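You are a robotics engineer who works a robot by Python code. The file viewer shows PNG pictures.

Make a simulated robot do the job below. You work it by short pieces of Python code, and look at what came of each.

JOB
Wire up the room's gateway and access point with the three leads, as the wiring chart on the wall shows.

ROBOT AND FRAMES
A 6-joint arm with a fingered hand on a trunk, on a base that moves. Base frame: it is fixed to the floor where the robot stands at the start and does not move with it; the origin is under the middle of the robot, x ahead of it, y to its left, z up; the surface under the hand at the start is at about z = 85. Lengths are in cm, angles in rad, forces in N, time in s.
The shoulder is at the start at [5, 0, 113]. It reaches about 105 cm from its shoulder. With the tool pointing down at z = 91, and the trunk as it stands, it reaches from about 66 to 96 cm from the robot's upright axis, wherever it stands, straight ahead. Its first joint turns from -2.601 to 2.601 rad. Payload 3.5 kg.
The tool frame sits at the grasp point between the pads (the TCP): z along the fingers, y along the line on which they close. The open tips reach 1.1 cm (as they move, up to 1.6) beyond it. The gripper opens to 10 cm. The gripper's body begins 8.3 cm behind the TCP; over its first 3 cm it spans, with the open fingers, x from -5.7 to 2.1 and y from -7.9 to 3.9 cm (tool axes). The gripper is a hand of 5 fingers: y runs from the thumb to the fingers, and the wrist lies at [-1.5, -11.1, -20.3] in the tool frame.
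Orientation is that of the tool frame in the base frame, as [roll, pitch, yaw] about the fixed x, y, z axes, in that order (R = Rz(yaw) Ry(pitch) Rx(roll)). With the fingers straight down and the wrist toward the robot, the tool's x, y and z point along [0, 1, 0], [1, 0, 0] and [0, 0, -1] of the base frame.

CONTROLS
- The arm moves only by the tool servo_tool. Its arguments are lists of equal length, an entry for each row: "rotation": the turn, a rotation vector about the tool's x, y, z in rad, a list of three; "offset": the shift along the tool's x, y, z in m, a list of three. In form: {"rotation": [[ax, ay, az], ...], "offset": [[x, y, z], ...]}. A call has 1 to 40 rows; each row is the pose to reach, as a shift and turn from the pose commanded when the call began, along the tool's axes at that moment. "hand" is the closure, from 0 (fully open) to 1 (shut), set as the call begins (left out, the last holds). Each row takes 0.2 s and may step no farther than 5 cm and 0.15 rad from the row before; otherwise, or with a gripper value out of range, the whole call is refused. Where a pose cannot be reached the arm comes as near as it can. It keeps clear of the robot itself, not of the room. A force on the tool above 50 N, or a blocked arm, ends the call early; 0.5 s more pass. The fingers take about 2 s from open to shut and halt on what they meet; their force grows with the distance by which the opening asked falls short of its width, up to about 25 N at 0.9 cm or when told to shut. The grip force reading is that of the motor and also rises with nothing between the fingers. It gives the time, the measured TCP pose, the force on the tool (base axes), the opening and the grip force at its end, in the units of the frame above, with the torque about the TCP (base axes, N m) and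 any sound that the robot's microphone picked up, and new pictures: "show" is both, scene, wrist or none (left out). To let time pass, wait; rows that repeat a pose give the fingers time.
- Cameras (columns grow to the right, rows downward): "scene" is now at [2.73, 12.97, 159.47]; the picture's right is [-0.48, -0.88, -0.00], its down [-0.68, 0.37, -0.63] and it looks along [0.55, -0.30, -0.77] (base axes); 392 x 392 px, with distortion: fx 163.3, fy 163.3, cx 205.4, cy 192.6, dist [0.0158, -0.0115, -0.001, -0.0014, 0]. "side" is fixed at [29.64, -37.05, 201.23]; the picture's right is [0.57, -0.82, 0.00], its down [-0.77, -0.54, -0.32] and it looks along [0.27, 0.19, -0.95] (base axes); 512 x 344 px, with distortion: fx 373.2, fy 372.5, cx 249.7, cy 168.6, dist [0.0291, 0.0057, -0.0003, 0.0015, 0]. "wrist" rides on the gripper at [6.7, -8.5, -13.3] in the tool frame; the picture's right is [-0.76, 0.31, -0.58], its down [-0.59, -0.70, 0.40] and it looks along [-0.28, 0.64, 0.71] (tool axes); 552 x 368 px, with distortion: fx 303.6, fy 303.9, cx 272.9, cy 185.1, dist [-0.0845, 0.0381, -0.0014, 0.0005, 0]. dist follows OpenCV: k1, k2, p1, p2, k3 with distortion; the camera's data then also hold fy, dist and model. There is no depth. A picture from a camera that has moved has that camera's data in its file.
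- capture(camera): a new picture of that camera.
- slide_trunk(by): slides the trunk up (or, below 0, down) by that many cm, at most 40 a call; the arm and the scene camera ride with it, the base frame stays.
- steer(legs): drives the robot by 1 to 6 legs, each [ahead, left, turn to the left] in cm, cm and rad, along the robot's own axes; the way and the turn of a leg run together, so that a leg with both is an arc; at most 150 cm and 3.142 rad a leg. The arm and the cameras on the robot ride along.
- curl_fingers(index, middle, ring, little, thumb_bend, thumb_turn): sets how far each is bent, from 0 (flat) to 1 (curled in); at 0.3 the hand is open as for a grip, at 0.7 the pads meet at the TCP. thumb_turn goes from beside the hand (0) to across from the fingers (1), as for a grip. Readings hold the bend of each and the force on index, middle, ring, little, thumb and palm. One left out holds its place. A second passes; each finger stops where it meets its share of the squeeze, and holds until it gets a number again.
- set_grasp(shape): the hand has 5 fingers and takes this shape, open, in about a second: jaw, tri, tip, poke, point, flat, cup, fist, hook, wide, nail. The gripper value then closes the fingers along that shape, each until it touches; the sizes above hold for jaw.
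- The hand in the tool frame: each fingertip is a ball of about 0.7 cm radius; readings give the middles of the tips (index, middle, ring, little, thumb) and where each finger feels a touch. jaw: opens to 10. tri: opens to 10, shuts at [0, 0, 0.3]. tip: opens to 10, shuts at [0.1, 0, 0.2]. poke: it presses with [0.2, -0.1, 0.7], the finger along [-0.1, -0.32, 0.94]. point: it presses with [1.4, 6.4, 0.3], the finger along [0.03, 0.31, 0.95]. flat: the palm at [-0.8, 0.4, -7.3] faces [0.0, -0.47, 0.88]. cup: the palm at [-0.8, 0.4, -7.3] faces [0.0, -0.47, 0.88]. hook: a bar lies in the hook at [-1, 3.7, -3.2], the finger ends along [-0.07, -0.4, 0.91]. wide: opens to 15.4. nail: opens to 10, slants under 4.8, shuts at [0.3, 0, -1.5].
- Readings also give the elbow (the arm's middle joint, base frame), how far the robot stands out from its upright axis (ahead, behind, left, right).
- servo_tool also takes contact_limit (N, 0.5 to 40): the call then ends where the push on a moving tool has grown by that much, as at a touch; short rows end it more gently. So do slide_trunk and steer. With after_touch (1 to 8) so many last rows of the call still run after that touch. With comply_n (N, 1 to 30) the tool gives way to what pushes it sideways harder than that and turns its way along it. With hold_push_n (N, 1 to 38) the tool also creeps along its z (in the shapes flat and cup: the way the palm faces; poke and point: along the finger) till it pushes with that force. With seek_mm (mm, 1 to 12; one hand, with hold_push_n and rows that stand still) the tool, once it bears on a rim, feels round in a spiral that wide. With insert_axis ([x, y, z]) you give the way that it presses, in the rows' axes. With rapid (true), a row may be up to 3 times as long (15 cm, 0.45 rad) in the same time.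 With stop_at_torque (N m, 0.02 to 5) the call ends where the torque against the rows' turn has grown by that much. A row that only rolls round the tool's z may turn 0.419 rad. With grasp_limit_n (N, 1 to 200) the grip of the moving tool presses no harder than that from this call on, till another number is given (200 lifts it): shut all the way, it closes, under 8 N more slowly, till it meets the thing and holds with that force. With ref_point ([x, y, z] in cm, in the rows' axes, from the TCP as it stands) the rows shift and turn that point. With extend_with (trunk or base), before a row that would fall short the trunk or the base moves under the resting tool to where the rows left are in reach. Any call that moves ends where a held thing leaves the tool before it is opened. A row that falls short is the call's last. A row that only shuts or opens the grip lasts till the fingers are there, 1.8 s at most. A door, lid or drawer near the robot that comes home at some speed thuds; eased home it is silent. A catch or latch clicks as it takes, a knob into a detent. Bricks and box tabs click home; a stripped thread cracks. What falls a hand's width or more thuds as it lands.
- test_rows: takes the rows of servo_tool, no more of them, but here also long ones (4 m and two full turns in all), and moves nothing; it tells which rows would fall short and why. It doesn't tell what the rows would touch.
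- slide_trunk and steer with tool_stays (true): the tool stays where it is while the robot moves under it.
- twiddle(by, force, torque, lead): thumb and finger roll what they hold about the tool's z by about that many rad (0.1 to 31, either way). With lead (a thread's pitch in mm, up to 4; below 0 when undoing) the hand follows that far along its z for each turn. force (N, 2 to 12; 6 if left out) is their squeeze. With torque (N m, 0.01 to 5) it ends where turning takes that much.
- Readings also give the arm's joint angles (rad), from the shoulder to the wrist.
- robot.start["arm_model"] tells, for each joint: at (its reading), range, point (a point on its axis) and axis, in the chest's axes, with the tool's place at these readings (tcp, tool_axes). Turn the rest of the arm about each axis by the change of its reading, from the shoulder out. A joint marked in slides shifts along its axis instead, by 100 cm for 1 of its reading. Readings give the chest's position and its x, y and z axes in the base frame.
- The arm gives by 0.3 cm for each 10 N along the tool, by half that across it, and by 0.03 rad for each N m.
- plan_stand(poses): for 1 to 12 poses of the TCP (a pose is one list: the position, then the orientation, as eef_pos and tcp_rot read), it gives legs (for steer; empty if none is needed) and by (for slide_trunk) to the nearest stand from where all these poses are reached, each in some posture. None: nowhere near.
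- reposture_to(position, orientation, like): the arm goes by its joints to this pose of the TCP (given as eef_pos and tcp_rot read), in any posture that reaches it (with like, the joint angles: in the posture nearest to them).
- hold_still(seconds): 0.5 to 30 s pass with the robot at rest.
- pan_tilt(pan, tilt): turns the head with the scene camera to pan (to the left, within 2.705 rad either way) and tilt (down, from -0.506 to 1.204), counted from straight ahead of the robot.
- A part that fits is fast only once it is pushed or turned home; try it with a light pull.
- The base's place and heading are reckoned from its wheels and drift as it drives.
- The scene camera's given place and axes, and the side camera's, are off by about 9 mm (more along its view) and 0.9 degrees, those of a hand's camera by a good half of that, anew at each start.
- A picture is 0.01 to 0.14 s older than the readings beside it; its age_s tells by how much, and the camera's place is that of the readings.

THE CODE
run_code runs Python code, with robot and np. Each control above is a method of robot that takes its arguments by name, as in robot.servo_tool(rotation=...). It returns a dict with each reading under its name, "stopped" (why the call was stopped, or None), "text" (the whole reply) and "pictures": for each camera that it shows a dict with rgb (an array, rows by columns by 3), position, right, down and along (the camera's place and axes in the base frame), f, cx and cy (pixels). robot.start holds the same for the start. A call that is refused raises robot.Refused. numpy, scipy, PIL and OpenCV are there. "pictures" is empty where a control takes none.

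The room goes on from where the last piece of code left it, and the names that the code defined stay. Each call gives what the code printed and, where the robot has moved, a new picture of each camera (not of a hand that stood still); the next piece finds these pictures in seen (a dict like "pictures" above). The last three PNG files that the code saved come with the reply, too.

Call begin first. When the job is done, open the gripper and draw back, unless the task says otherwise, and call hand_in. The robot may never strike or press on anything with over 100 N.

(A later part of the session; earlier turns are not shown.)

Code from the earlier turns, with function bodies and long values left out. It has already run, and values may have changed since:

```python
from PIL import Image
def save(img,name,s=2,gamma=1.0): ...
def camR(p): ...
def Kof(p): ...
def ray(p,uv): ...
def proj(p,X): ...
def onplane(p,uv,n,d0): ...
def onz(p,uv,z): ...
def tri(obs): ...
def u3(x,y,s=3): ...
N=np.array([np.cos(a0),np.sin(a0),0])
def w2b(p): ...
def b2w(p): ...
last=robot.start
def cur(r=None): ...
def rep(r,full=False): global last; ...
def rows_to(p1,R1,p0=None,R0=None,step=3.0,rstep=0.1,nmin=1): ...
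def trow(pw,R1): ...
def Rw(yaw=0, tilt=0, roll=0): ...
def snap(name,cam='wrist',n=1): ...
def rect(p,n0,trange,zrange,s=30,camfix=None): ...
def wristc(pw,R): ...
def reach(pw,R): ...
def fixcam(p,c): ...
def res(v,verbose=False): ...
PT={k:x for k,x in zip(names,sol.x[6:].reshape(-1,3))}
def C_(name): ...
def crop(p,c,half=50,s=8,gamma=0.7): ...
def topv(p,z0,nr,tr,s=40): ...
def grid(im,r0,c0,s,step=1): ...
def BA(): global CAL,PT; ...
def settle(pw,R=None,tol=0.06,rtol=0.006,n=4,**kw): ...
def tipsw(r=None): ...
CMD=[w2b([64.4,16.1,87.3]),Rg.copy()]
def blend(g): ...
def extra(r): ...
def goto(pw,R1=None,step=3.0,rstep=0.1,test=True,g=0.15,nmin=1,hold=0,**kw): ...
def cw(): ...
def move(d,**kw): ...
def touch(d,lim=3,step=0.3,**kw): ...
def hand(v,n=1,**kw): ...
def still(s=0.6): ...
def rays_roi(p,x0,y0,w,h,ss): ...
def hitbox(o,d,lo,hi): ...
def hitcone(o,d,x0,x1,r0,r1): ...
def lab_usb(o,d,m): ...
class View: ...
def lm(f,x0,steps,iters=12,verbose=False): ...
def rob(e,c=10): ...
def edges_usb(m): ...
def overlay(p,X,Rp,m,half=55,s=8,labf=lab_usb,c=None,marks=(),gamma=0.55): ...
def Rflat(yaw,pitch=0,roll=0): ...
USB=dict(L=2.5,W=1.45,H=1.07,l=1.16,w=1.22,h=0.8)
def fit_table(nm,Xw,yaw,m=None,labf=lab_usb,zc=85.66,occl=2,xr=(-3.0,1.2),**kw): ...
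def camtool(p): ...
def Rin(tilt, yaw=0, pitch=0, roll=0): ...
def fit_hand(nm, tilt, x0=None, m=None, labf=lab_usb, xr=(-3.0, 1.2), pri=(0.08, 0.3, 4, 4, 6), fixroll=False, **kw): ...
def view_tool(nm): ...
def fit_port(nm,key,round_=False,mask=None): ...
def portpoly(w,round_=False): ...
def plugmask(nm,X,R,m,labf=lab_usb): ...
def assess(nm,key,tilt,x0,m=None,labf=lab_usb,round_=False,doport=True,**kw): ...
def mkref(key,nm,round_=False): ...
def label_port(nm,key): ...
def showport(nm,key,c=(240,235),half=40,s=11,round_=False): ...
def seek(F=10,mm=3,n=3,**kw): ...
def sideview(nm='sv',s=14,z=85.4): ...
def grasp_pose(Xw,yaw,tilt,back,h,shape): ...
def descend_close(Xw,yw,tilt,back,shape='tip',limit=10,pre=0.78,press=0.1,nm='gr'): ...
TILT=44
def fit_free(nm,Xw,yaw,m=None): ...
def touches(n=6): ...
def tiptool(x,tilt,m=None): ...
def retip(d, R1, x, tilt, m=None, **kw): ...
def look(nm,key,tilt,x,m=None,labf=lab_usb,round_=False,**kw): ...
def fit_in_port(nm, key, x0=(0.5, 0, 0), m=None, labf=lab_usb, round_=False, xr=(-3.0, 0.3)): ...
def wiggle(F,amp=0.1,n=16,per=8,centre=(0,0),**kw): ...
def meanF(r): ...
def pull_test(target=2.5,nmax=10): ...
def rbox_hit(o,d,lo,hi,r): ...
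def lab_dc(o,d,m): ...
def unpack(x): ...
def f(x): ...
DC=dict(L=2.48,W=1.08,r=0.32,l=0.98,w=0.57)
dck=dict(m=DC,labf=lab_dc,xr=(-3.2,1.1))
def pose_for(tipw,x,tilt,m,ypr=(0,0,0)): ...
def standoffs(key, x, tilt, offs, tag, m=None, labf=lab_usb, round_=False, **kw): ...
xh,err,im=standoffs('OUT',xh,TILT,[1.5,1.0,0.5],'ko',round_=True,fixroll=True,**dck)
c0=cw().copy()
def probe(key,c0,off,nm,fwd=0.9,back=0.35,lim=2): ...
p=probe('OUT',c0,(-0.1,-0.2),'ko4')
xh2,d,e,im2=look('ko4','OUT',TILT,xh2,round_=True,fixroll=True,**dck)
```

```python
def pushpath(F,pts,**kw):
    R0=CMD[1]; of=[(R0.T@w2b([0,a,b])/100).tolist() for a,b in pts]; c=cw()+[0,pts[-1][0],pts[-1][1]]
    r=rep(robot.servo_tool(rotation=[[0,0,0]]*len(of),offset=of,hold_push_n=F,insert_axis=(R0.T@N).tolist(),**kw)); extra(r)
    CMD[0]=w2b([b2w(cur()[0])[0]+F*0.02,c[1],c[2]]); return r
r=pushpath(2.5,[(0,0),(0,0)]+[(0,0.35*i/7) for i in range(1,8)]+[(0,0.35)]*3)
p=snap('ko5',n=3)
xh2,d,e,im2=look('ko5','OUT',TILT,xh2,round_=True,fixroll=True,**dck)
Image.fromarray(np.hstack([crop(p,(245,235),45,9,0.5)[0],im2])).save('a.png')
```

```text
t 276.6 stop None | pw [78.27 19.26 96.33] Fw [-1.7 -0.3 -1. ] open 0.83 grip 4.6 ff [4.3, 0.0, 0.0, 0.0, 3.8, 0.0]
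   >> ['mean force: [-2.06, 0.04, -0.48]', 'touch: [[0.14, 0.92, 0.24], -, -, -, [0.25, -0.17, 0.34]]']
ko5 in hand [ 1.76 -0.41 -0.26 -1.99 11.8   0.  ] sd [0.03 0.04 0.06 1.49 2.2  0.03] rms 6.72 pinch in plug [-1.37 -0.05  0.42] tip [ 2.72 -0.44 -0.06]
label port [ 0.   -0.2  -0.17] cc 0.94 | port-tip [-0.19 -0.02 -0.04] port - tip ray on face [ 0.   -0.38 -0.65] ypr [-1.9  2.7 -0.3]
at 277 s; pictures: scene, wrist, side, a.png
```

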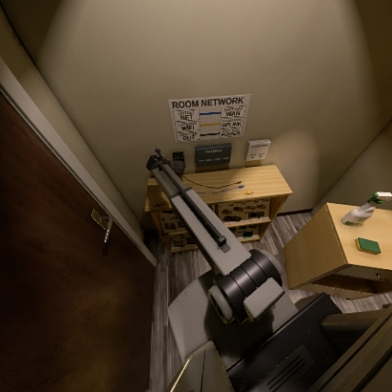

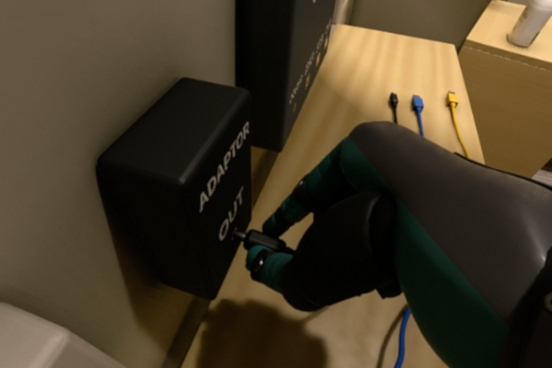

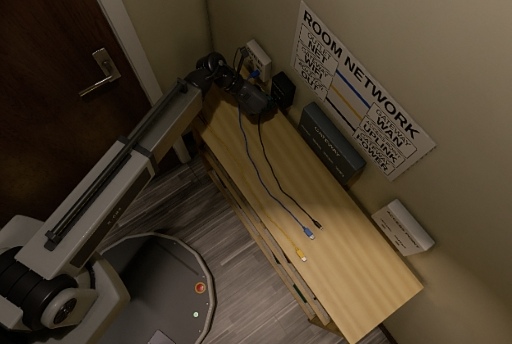

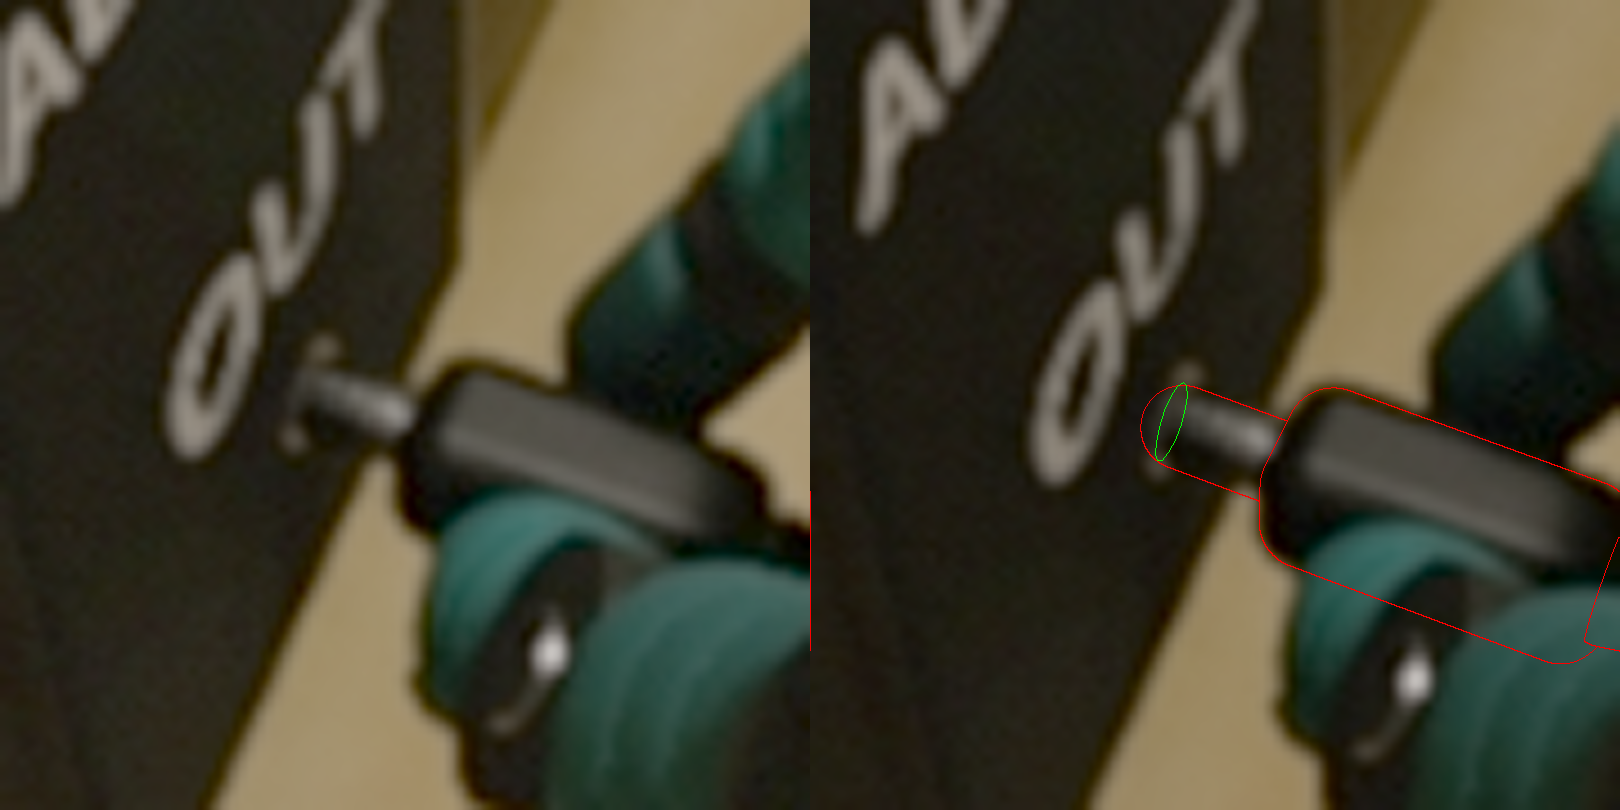

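```python
r=wiggle(4,0.07,n=8,centre=(0,0.05)); print(r['fingertips'])
p=snap('ko6',n=3)
xh2,d,e,im2=look('ko6','OUT',TILT,xh2,round_=True,fixroll=True,**dck)
Image.fromarray(np.hstack([crop(p,(245,235),45,9,0.5)[0],im2])).save('a.png')
```

```text
t 278.9 stop None | pw [78.24 19.21 96.49] Fw [-3.3  0.1 -0.6] open 0.93 grip 10.0 ff [9.2, 0.0, 0.0, 0.1, 9.1, 0.0]
   >> ['mean force: [-3.6, 0.83, -0.06]', 'touch: [[0.07, 0.96, 0.2], -, -, -, [0.09, -0.18, 0.29]]']
[[0.1, 1.41, 0.3], [-0.86, -1.41, -4.92], [-2.34, -1.86, -5.51], [-3.24, -1.86, -6.2], [0.07, -0.74, 0.35]]
ko6 in hand [ 1.56 -0.21 -0.01  6.14 21.09  0.  ] sd [0.03 0.04 0.05 0.96 1.2  0.03] rms 6.54 pinch in plug [-1.26  0.01  0.31] tip [ 2.47 -0.11  0.34]
label port [0.   0.32 0.55] cc 0.86 | port-tip [-0.35  0.06  0.01] port - tip ray on face [ 0.   -0.58 -1.1 ] ypr [ 5.9 12.2  1. ]
at 279 s; pictures: scene, wrist, side, a.png
```

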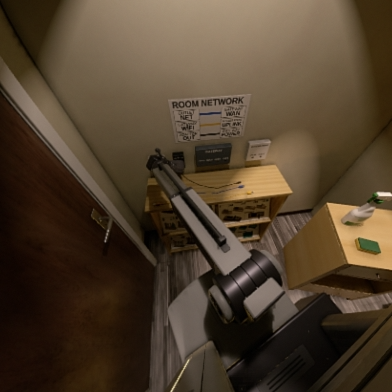

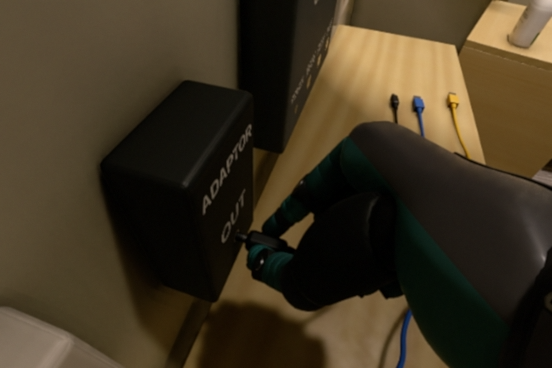

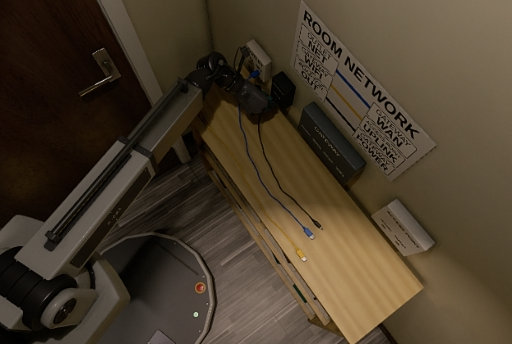

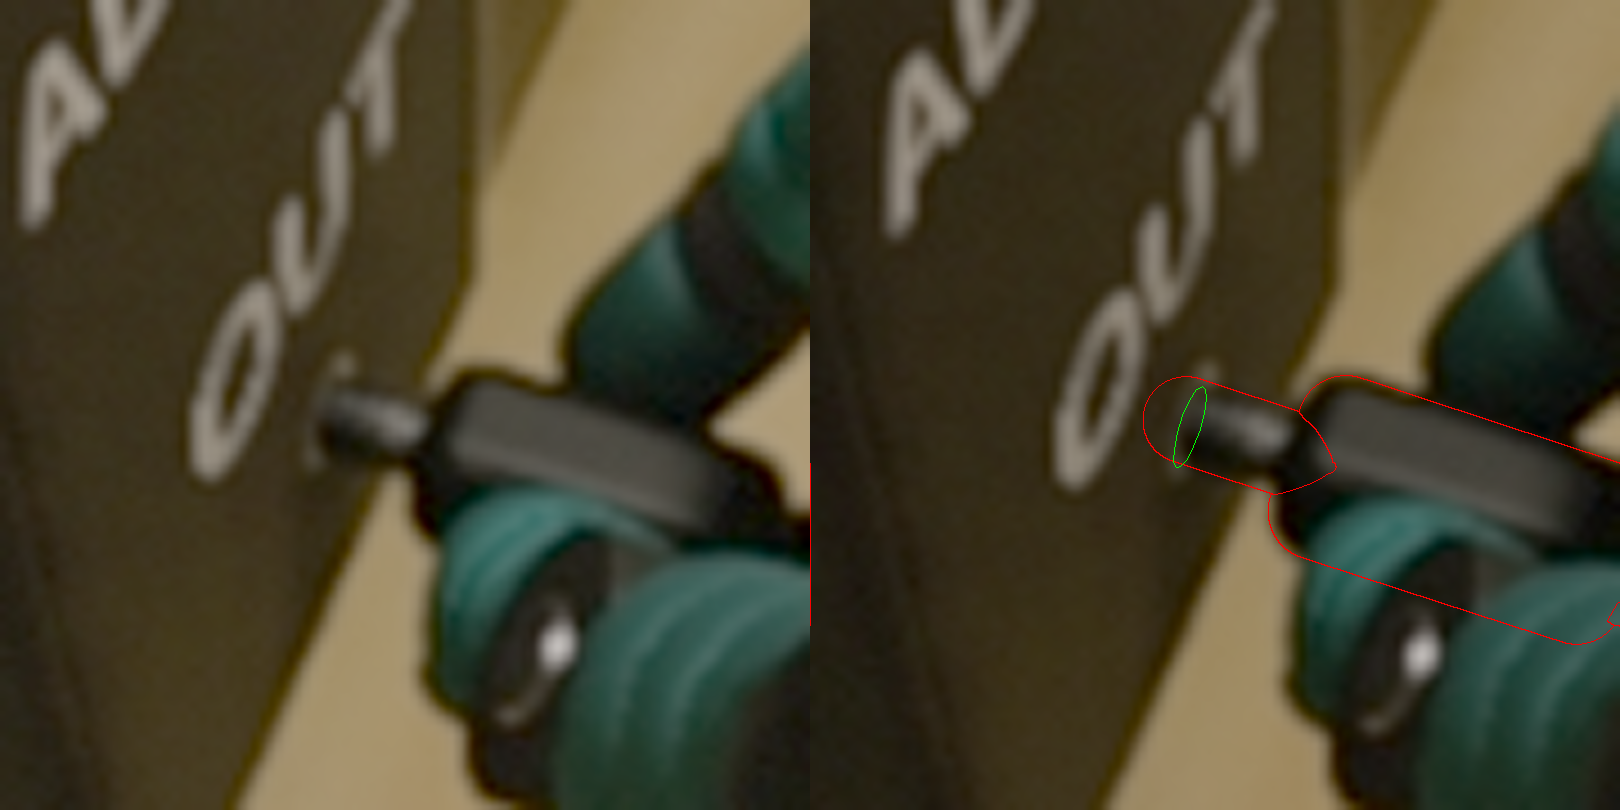

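```python
r=wiggle(6.5,0.05,n=5,per=5,centre=(0.02,-0.05),grasp_limit_n=14); print(r['fingertips'])
p=snap('ko7',n=3)
Image.fromarray(np.hstack([crop(p,(245,235),45,9,0.5)[0],showport('ko7','OUT',(245,235),45,9,True)])).save('a.png')
```

```text
t 280.6 stop None | pw [78.5  19.21 96.45] Fw [-5.6 -0.9 -0.4] open 0.85 grip 13.8 ff [12.0, 0.0, 0.0, 0.1, 11.9, 0.0]
   >> ['mean force: [-4.93, 1.52, -0.05]', 'touch: [[0.14, 0.97, 0.24], -, -, -, [0.08, -0.23, 0.31]]']
[[0.16, 1.54, 0.29], [-0.86, -1.41, -4.92], [-2.34, -1.86, -5.51], [-3.24, -1.86, -6.2], [0.09, -0.71, 0.23]]
at 281 s; pictures: scene, wrist, side, a.png
```

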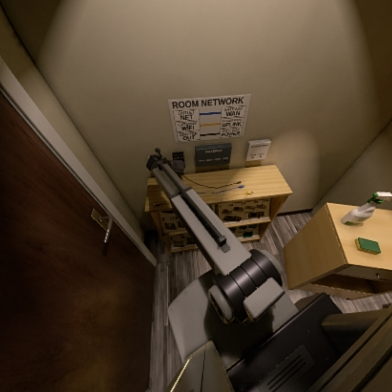

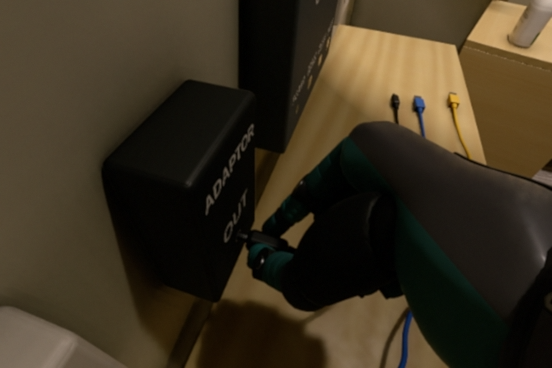

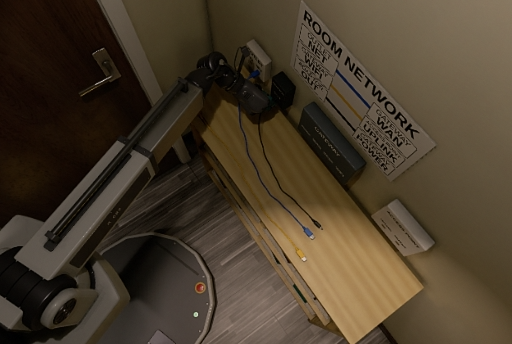

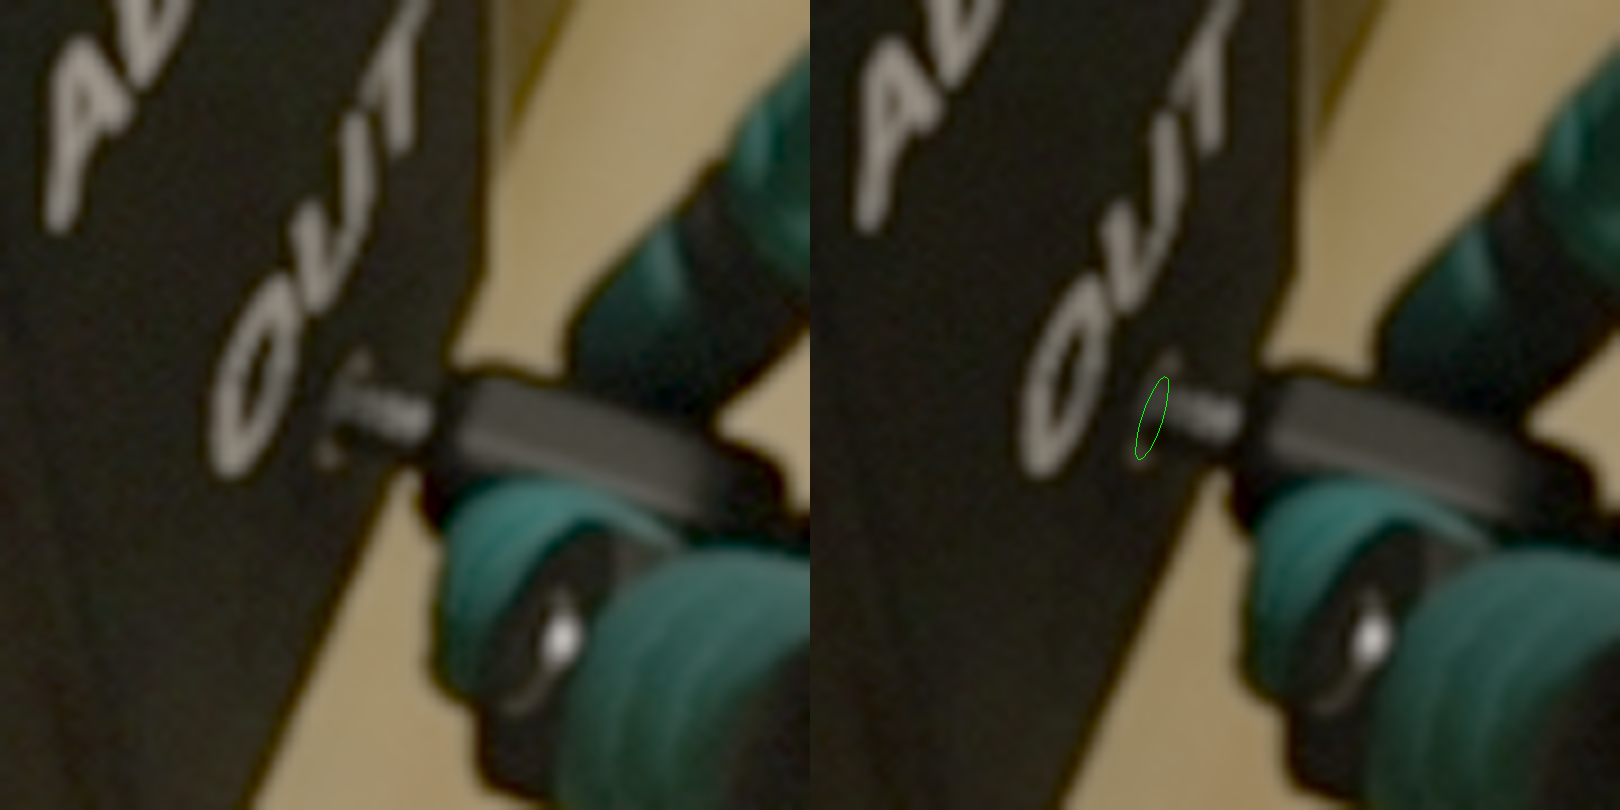

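```python
move([-0.1,0,0],g=0,hold=3)
p=snap('ko8',n=4)
def port_frame(nm,key):
    # camera and tool pose re-anchored on the port's label (across-view shift only)
    q=C_(nm); w,c=label_port(nm,key); return q,w
q,w=port_frame('ko8','OUT'); print(w-b2w(PT['OUT']))
mm=dict(DC); mm['l']=0.6
ims=[overlay(q,w2b(w-[0.6,0,0]),Rflat(0,0),mm,45,9,lab_dc,marks=[portpoly(w,True)],gamma=0.45)]
x,im=fit_in_port('ko8','OUT',[0.6,0,0],DC,lab_dc,True); ims.append(im)
Image.fromarray(np.hstack(ims)).save('a.png')
print(last['fingertips'],tipsw())
```

```text
t 281.4 stop None | pw [78.49 19.22 96.42] Fw [-5.2 -0.4 -0.2] open 0.84 grip 13.9 ff [12.0, 0.0, 0.0, 0.0, 11.8, 0.0]
   >> ['mean force: [-4.47, 1.78, 0.24]', 'touch: [[0.18, 0.96, 0.28], -, -, -, [0.15, -0.16, 0.32]]']
[0.    0.425 0.525]
ko8 gap,yaw,pitch [ 0.54 -3.1  -4.08 -0.01 -0.  ] cc 0.83 tips in plug frame [[-1.03, -1.64, -0.4], [-1.2, 0.67, -0.3]]
[[0.16, 1.54, 0.29], [-0.86, -1.41, -4.92], [-2.34, -1.86, -5.51], [-3.24, -1.86, -6.2], [0.19, -0.78, 0.19]] [[78.788 17.679 96.274]
 [78.756 19.999 96.372]]
at 281 s; pictures: scene, wrist, side, a.png
```

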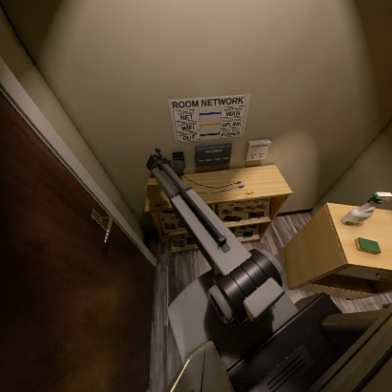

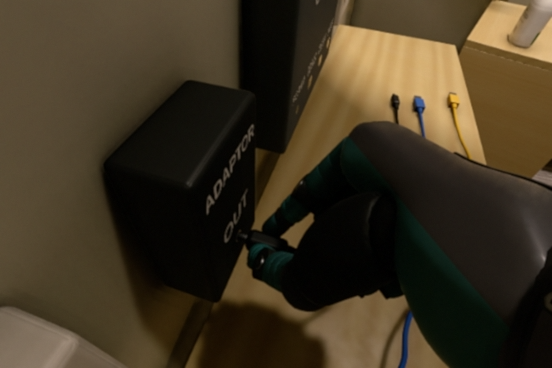

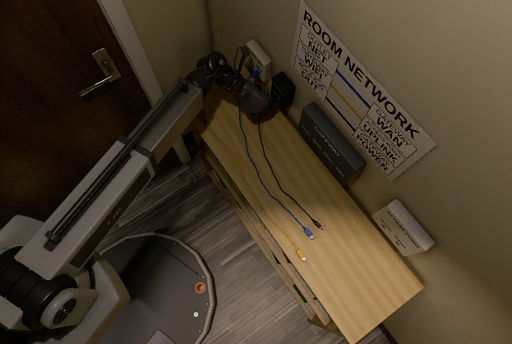

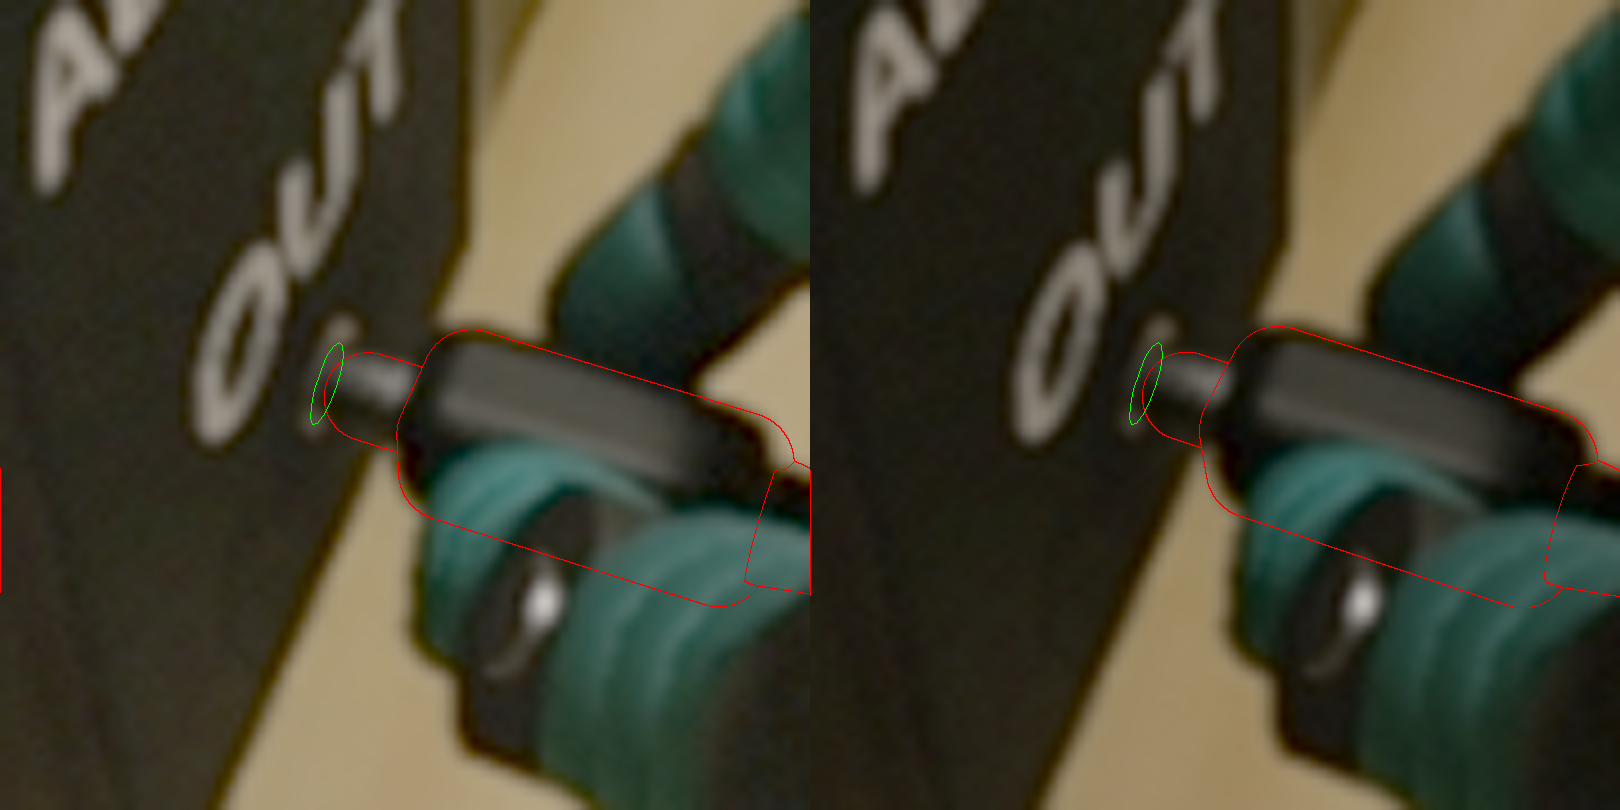

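```python
r=wiggle(10,0.04,n=5,per=5,centre=(0.02,-0.06),grasp_limit_n=18); print(r['fingertips'])
p=snap('ko9',n=3)
Image.fromarray(np.hstack([crop(p,(245,235),45,9,0.5)[0],showport('ko9','OUT',(245,235),45,9,True)])).save('a.png')
```

```text
t 283.0 stop None | pw [78.53 19.25 96.34] Fw [-8.8  0.8  1.2] open 0.7 grip 17.7 ff [17.5, 0.0, 0.0, 0.0, 17.6, 0.0]
   >> ['mean force: [-7.88, 3.2, 0.99]', 'touch: [[0.06, 1.05, 0.36], -, -, -, [0.14, -0.2, 0.27]]']
[[0.08, 1.44, 0.35], [-0.86, -1.41, -4.92], [-2.34, -1.86, -5.51], [-3.24, -1.86, -6.2], [0.09, -0.72, 0.3]]
at 283 s; pictures: scene, wrist, side, a.png
```

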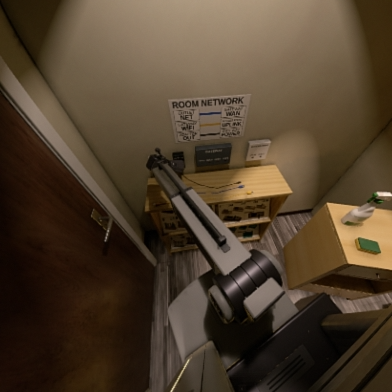

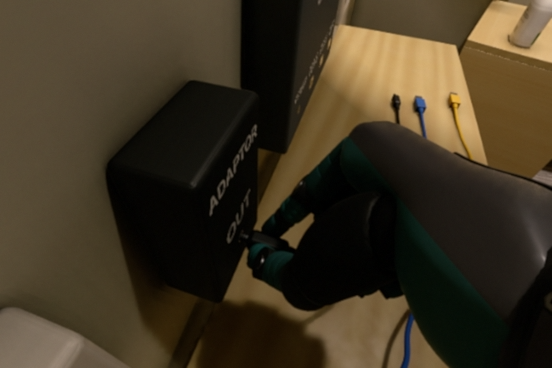

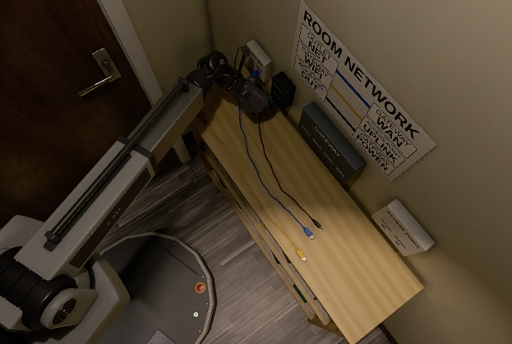

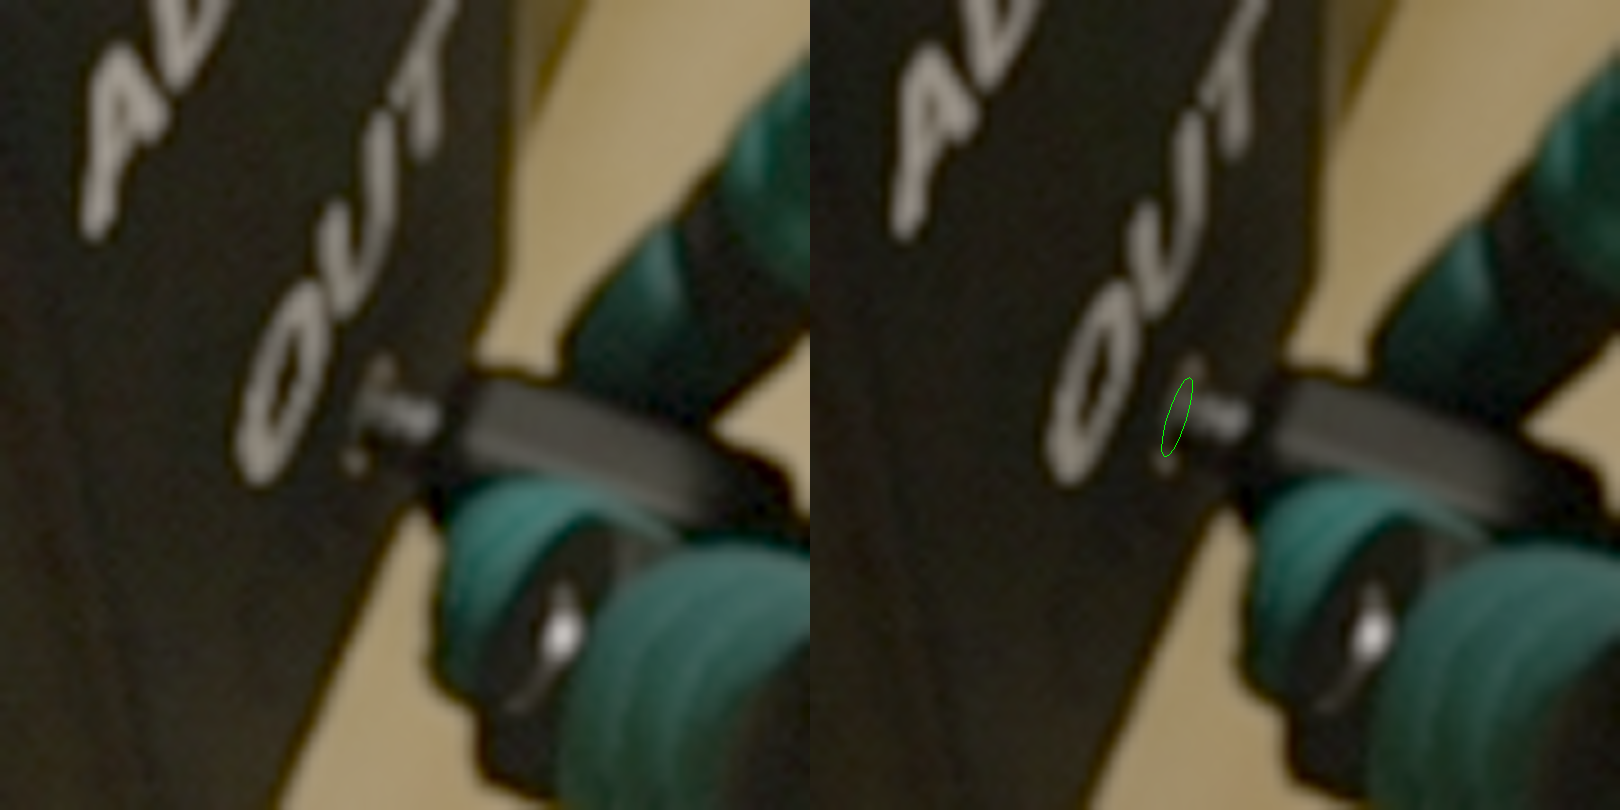

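```python
r=wiggle(14,0.04,n=8,per=4,centre=(0.0,-0.02)); print(r['fingertips'])
p=snap('ko10',n=3)
Image.fromarray(np.hstack([crop(p,(245,235),45,9,0.5)[0],showport('ko10','OUT',(245,235),45,9,True)])).save('a.png')
```

```text
t 285.2 stop None | pw [79.05 19.44 96.37] Fw [-10.6  -0.    2.4] open 0.7 grip 18.3 ff [17.7, 0.0, 0.0, 0.0, 17.9, 0.0]
   >> ['mean force: [-10.07, 3.47, 2.62]', 'touch: [[0.12, 0.97, 0.26], -, -, -, [0.13, -0.2, 0.39]]', 'heard: snap']
[[0.08, 1.44, 0.35], [-0.86, -1.41, -4.92], [-2.34, -1.86, -5.51], [-3.24, -1.86, -6.2], [0.22, -0.69, 0.34]]
at 285 s; pictures: scene, wrist, side, a.png
```

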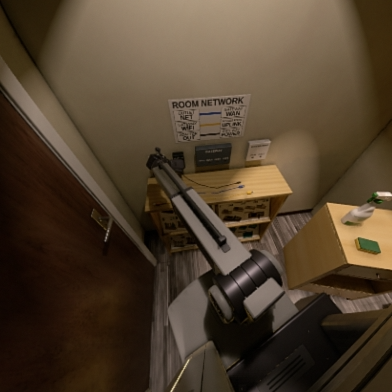

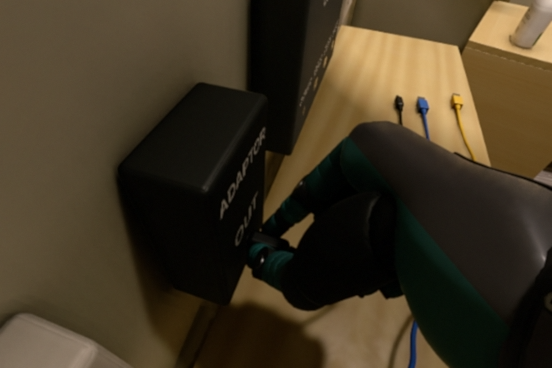

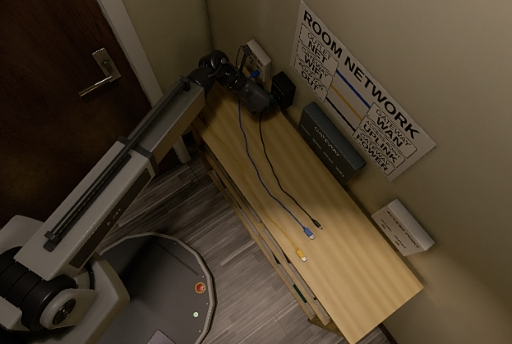

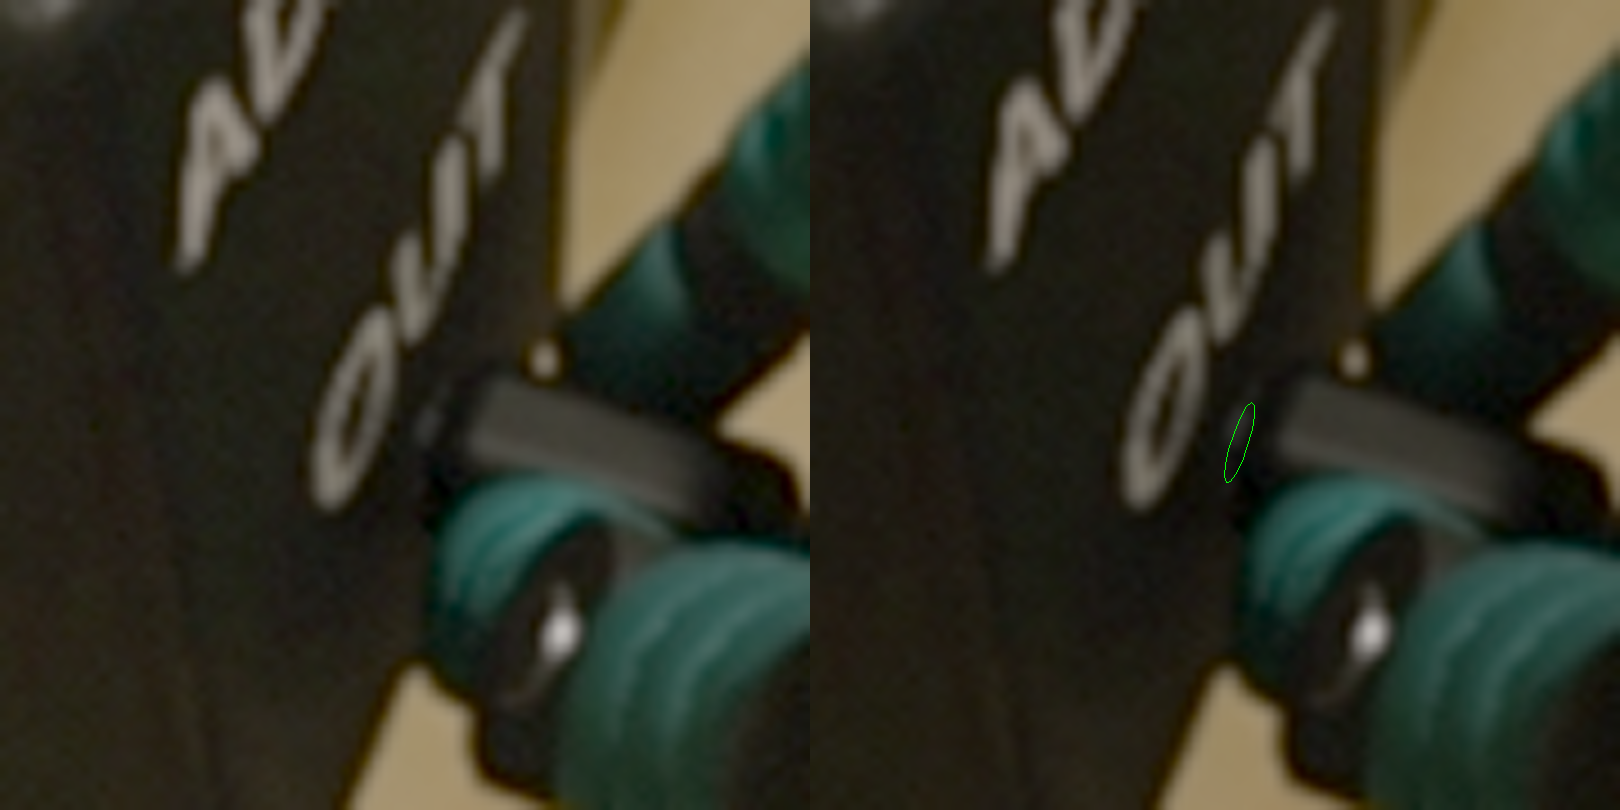

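```python
r=pushpath(13,[(0,0),(0,0.03),(0,0.05),(0,0.05),(0,0.05)])
p=snap('ko11',n=3); im1=crop(p,(245,235),45,9,0.5)[0]
r=pull_test(1.8)
p=snap('ko12',n=3); im2=crop(p,(245,235),45,9,0.5)[0]
move([0.06,0,0],g=0)
hand(0.74,4)
move([-0.5,0,3.0],step=0.5)
goto(cw()+[-4,0,2.0],Rw(10,40,0),step=1)
p=snap('ko13',n=2)
Image.fromarray(np.hstack([im1,im2])).save('a.png'); save(p['rgb'],'b.png',2,0.6)
Image.fromarray(sideview()).save('c.png')
```

```text
t 286.4 stop None | pw [79.16 19.26 96.55] Fw [-13.    0.4   1.7] open 0.7 grip 17.9 ff [17.5, 0.0, 0.0, 0.1, 17.9, 0.0]
   >> ['mean force: [-12.16, 4.96, 2.26]', 'touch: [[0.09, 1.05, 0.27], -, -, -, [0.02, -0.15, 0.34]]']
t 286.9 stop None | pw [79.15 19.26 96.54] Fw [-14.2   1.4   1.9] open 0.7 grip 18.1 ff [17.3, 0.0, 0.0, 0.0, 17.7, 0.1]
   >> ['mean force: [-11.85, 4.48, 2.23]', 'touch: [[0.16, 1.01, 0.27], -, -, -, [0.0, -0.2, 0.26]]']
t 287.8 stop None | pw [79.1  19.26 96.53] Fw [-9.7 -0.5  2.8] open 0.7 grip 17.9 ff [17.2, 0.0, 0.1, 0.1, 17.4, 0.1]
   >> ['mean force: [-9.77, 3.47, 2.12]', 'touch: [[0.12, 1.05, 0.29], -, -, -, [0.13, -0.22, 0.22]]']
t 288.7 stop None | pw [78.98 19.23 96.48] Fw [-7.  -0.7  0. ] open 0.7 grip 17.7 ff [17.2, 0.0, 0.0, 0.1, 16.7, 0.0]
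   >> ['mean force: [-7.43, 2.69, 0.1]', 'touch: [[0.08, 0.99, 0.32], -, -, -, [0.24, -0.18, 0.3]]']
t 289.6 stop None | pw [78.94 19.19 96.43] Fw [-3.5 -0.7  0.4] open 0.66 grip 17.8 ff [17.1, 0.1, 0.0, 0.0, 16.3, 0.0]
   >> ['mean force: [-3.72, 0.44, 0.39]', 'touch: [[0.09, 1.0, 0.28], -, -, -, [0.28, -0.2, 0.23]]']
t 290.5 stop None | pw [78.86 19.18 96.4 ] Fw [-0.3 -0.1  2.5] open 1.26 grip 17.8 ff [16.8, 0.1, 0.1, 0.0, 16.5, 0.0]
   >> ['mean force: [-0.76, 0.25, 1.17]', 'touch: [[0.11, 0.9, 0.24], -, -, -, [0.26, -0.32, 0.23]]']
t 291.4 stop None | pw [78.85 19.19 96.39] Fw [-0.3  0.6  2.6] open 1.27 grip 17.8 ff [16.9, 0.0, 0.0, 0.1, 16.9, 0.1]
   >> ['mean force: [-0.58, 0.43, 2.1]', 'touch: [[0.08, 0.86, 0.31], -, -, -, [0.29, -0.28, 0.32]]']
t 292.7 stop None | pw [78.88 19.21 96.44] Fw [-0.5 -1.   0.9] open 0.62 grip 8.3 ff [8.6, 0.1, 0.0, 0.0, 7.9, 0.0]
   >> ['mean force: [-0.52, -0.02, 0.86]', 'touch: [[0.12, 0.95, 0.36], -, -, -, [0.21, -0.27, 0.39]]']
t 294.0 stop None | pw [78.86 19.23 96.35] Fw [ 1.5 -0.2  1.2] open 0.71 grip 17.0 ff [16.8, 0.0, 0.0, 0.0, 16.1, 0.0]
   >> ['mean force: [0.4, -1.64, 1.27]', 'touch: [[0.18, 1.02, 0.32], -, -, -, [0.22, -0.26, 0.28]]']
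t 295.4 stop None | pw [78.81 19.18 96.37] Fw [ 1.2 -0.   1. ] open 1.12 grip 8.2 ff [7.0, 0.1, 0.0, 0.0, 7.1, 0.0]
   >> ['mean force: [0.98, -0.97, 0.03]', 'touch: [[0.08, 0.95, 0.27], -, -, -, [0.22, -0.3, 0.33]]']
t 296.2 stop None | pw [78.82 19.19 96.35] Fw [1.6 0.6 0.2] open 1.4 grip 7.8 ff [6.7, 0.0, 0.0, 0.0, 7.1, 0.1]
   >> ['mean force: [2.03, 0.19, 0.33]', 'touch: [[0.15, 0.9, 0.28], -, -, -, [0.16, -0.37, 0.26]]']
pull [1.844 0.871 0.33 ]
t 296.5 stop None | pw [78.82 19.2  96.35] Fw [ 1.7 -0.3  0.3] open 1.4 grip 7.9 ff [7.0, 0.0, 0.1, 0.0, 6.7, 0.0]
   >> ['touch: [[0.07, 0.86, 0.36], -, -, -, [0.13, -0.28, 0.34]]']
t 298.6 stop None | pw [78.82 19.17 96.35] Fw [ 0.2 -0.3  1.2] open 2.31 grip 0.1 ff [0.1, 0.0, 0.0, 0.0, 0.1, 0.0]
   >> ['mean force: [0.08, -0.29, 0.1]']
t 300.3 stop None | pw [78.24 19.15 99.41] Fw [-0.2  1.2 -0.5] open 2.31 grip 0.2 ff [0.0, 0.0, 0.1, 0.0, 0.0, 0.0]
t 301.9 stop None | pw [ 74.37  19.25 101.37] Fw [0.3 0.1 0.4] open 2.31 grip 0.1 ff [0.0, 0.1, 0.0, 0.0, 0.0, 0.1]
at 302 s; pictures: scene, wrist, side, a.png, b.png, c.png
```

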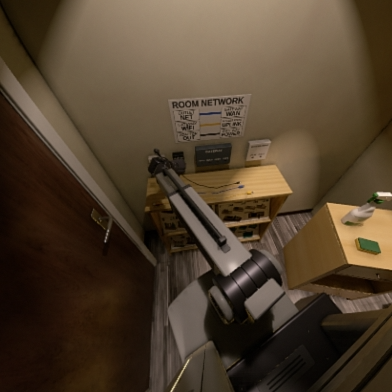

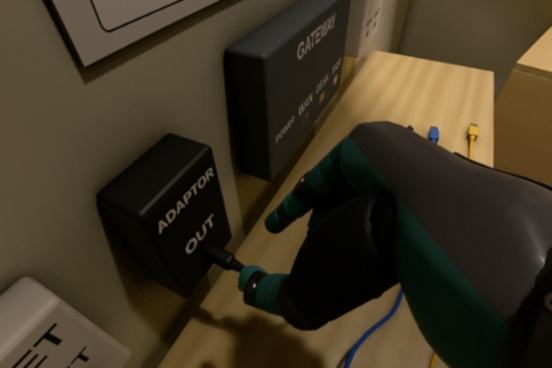

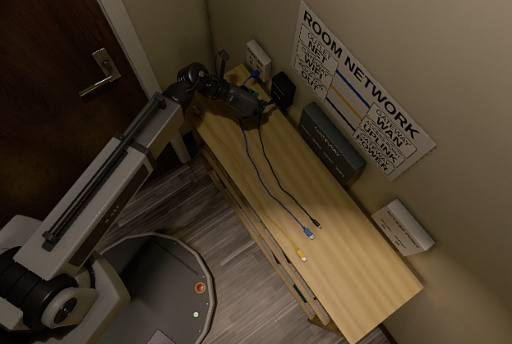

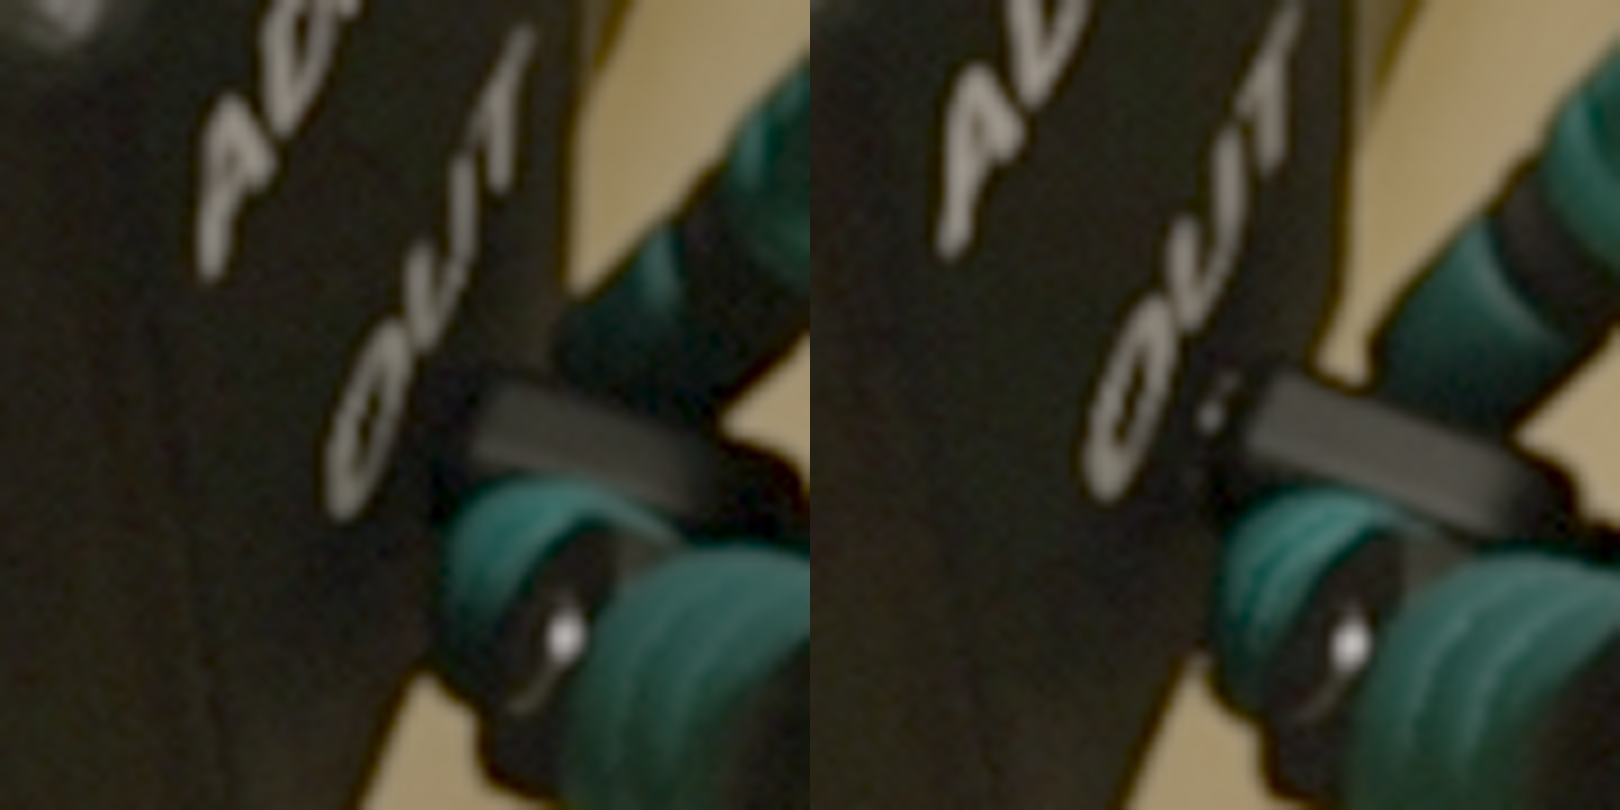

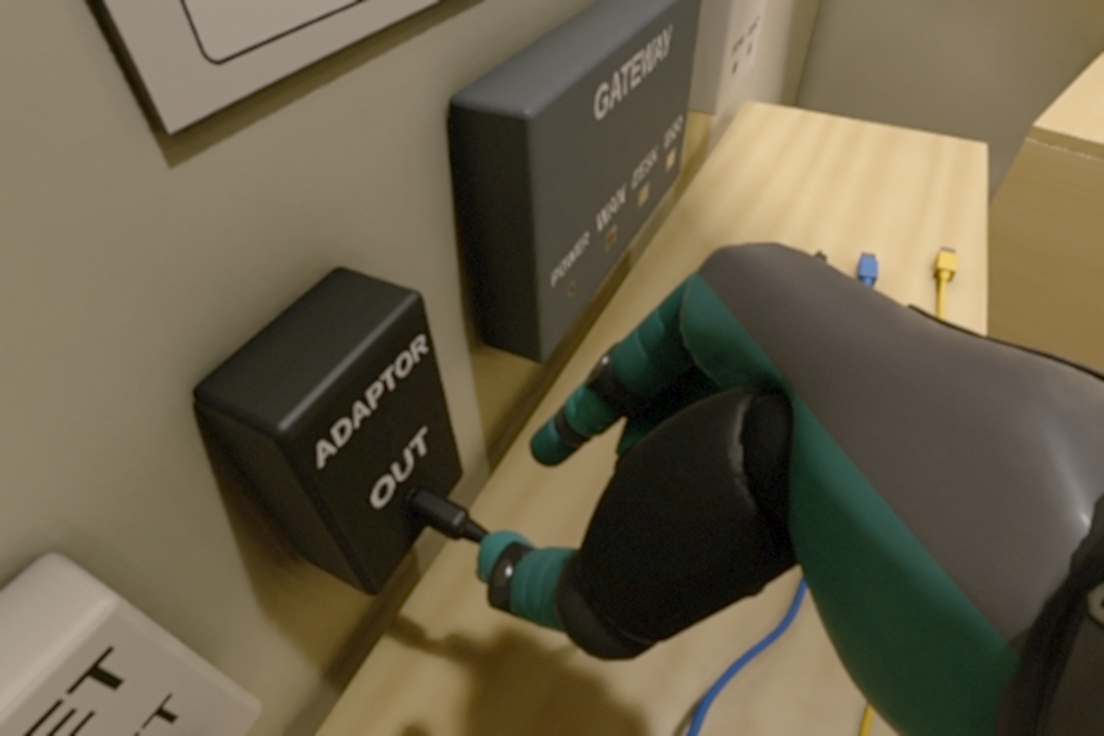

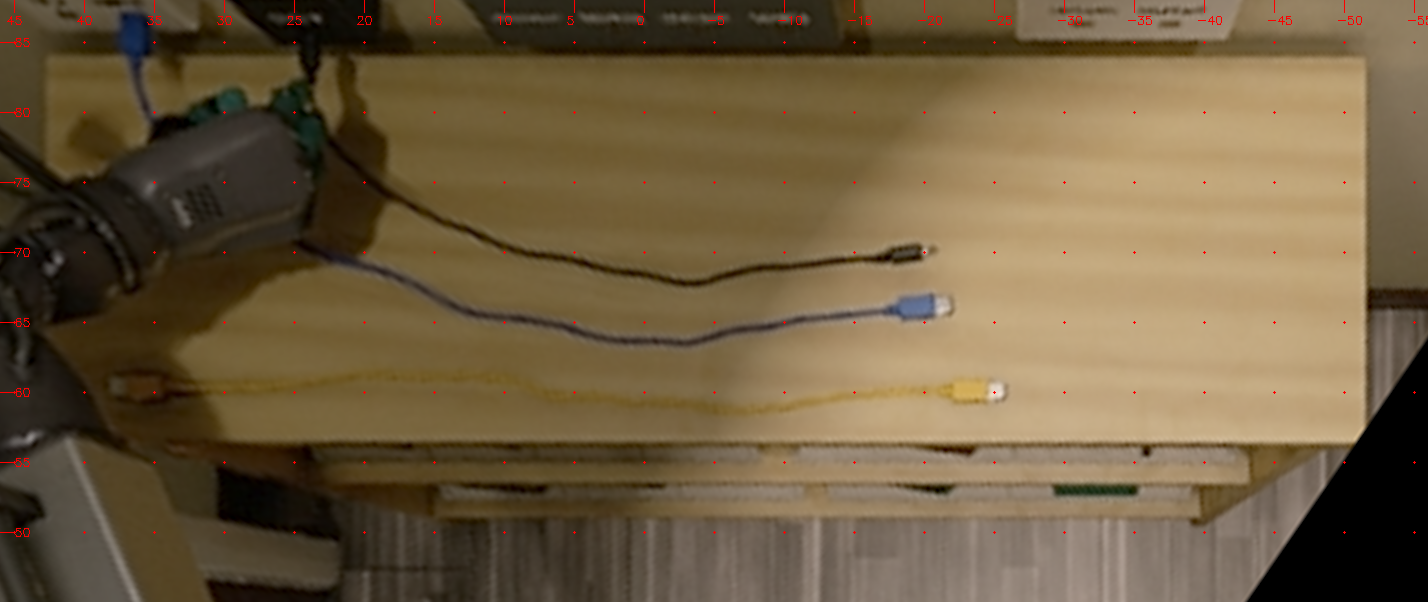

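```python
goto([68,0,102],Rw(60,15,0))
goto([69,-24,93],Rw(100,-10,0))
goto([69,-24.5,90],Rw(100,-10,0),hold=1)
p=snap('r1',n=3)
Image.fromarray(grid(topv(C_('r1'),85.6,(73,62),(-12,-25),70),73,-12,70)).save('a.png'); print(last['joint angles'])
```

```text
t 304.8 stop None | pw [ 68.08  -0.21 102.12] Fw [ 0.1  0.7 -0.1] open 2.31 grip 0.0 ff [0.0, 0.0, 0.0, 0.1, 0.0, 0.0]
t 307.5 stop None | pw [ 69.15 -24.18  93.08] Fw [0.  1.1 0. ] open 2.31 grip 0.0 ff [0.1, 0.1, 0.0, 0.1, 0.0, 0.1]
t 308.3 stop None | pw [ 68.99 -24.48  90.05] Fw [-0.3  0.6  0.6] open 2.31 grip 0.0 ff [0.0, 0.0, 0.0, 0.0, 0.0, 0.1]
[0.803, 1.393, 0.0, 0.122, 0.337, -0.798, -0.85]
at 308 s; pictures: scene, wrist, side, a.png
```

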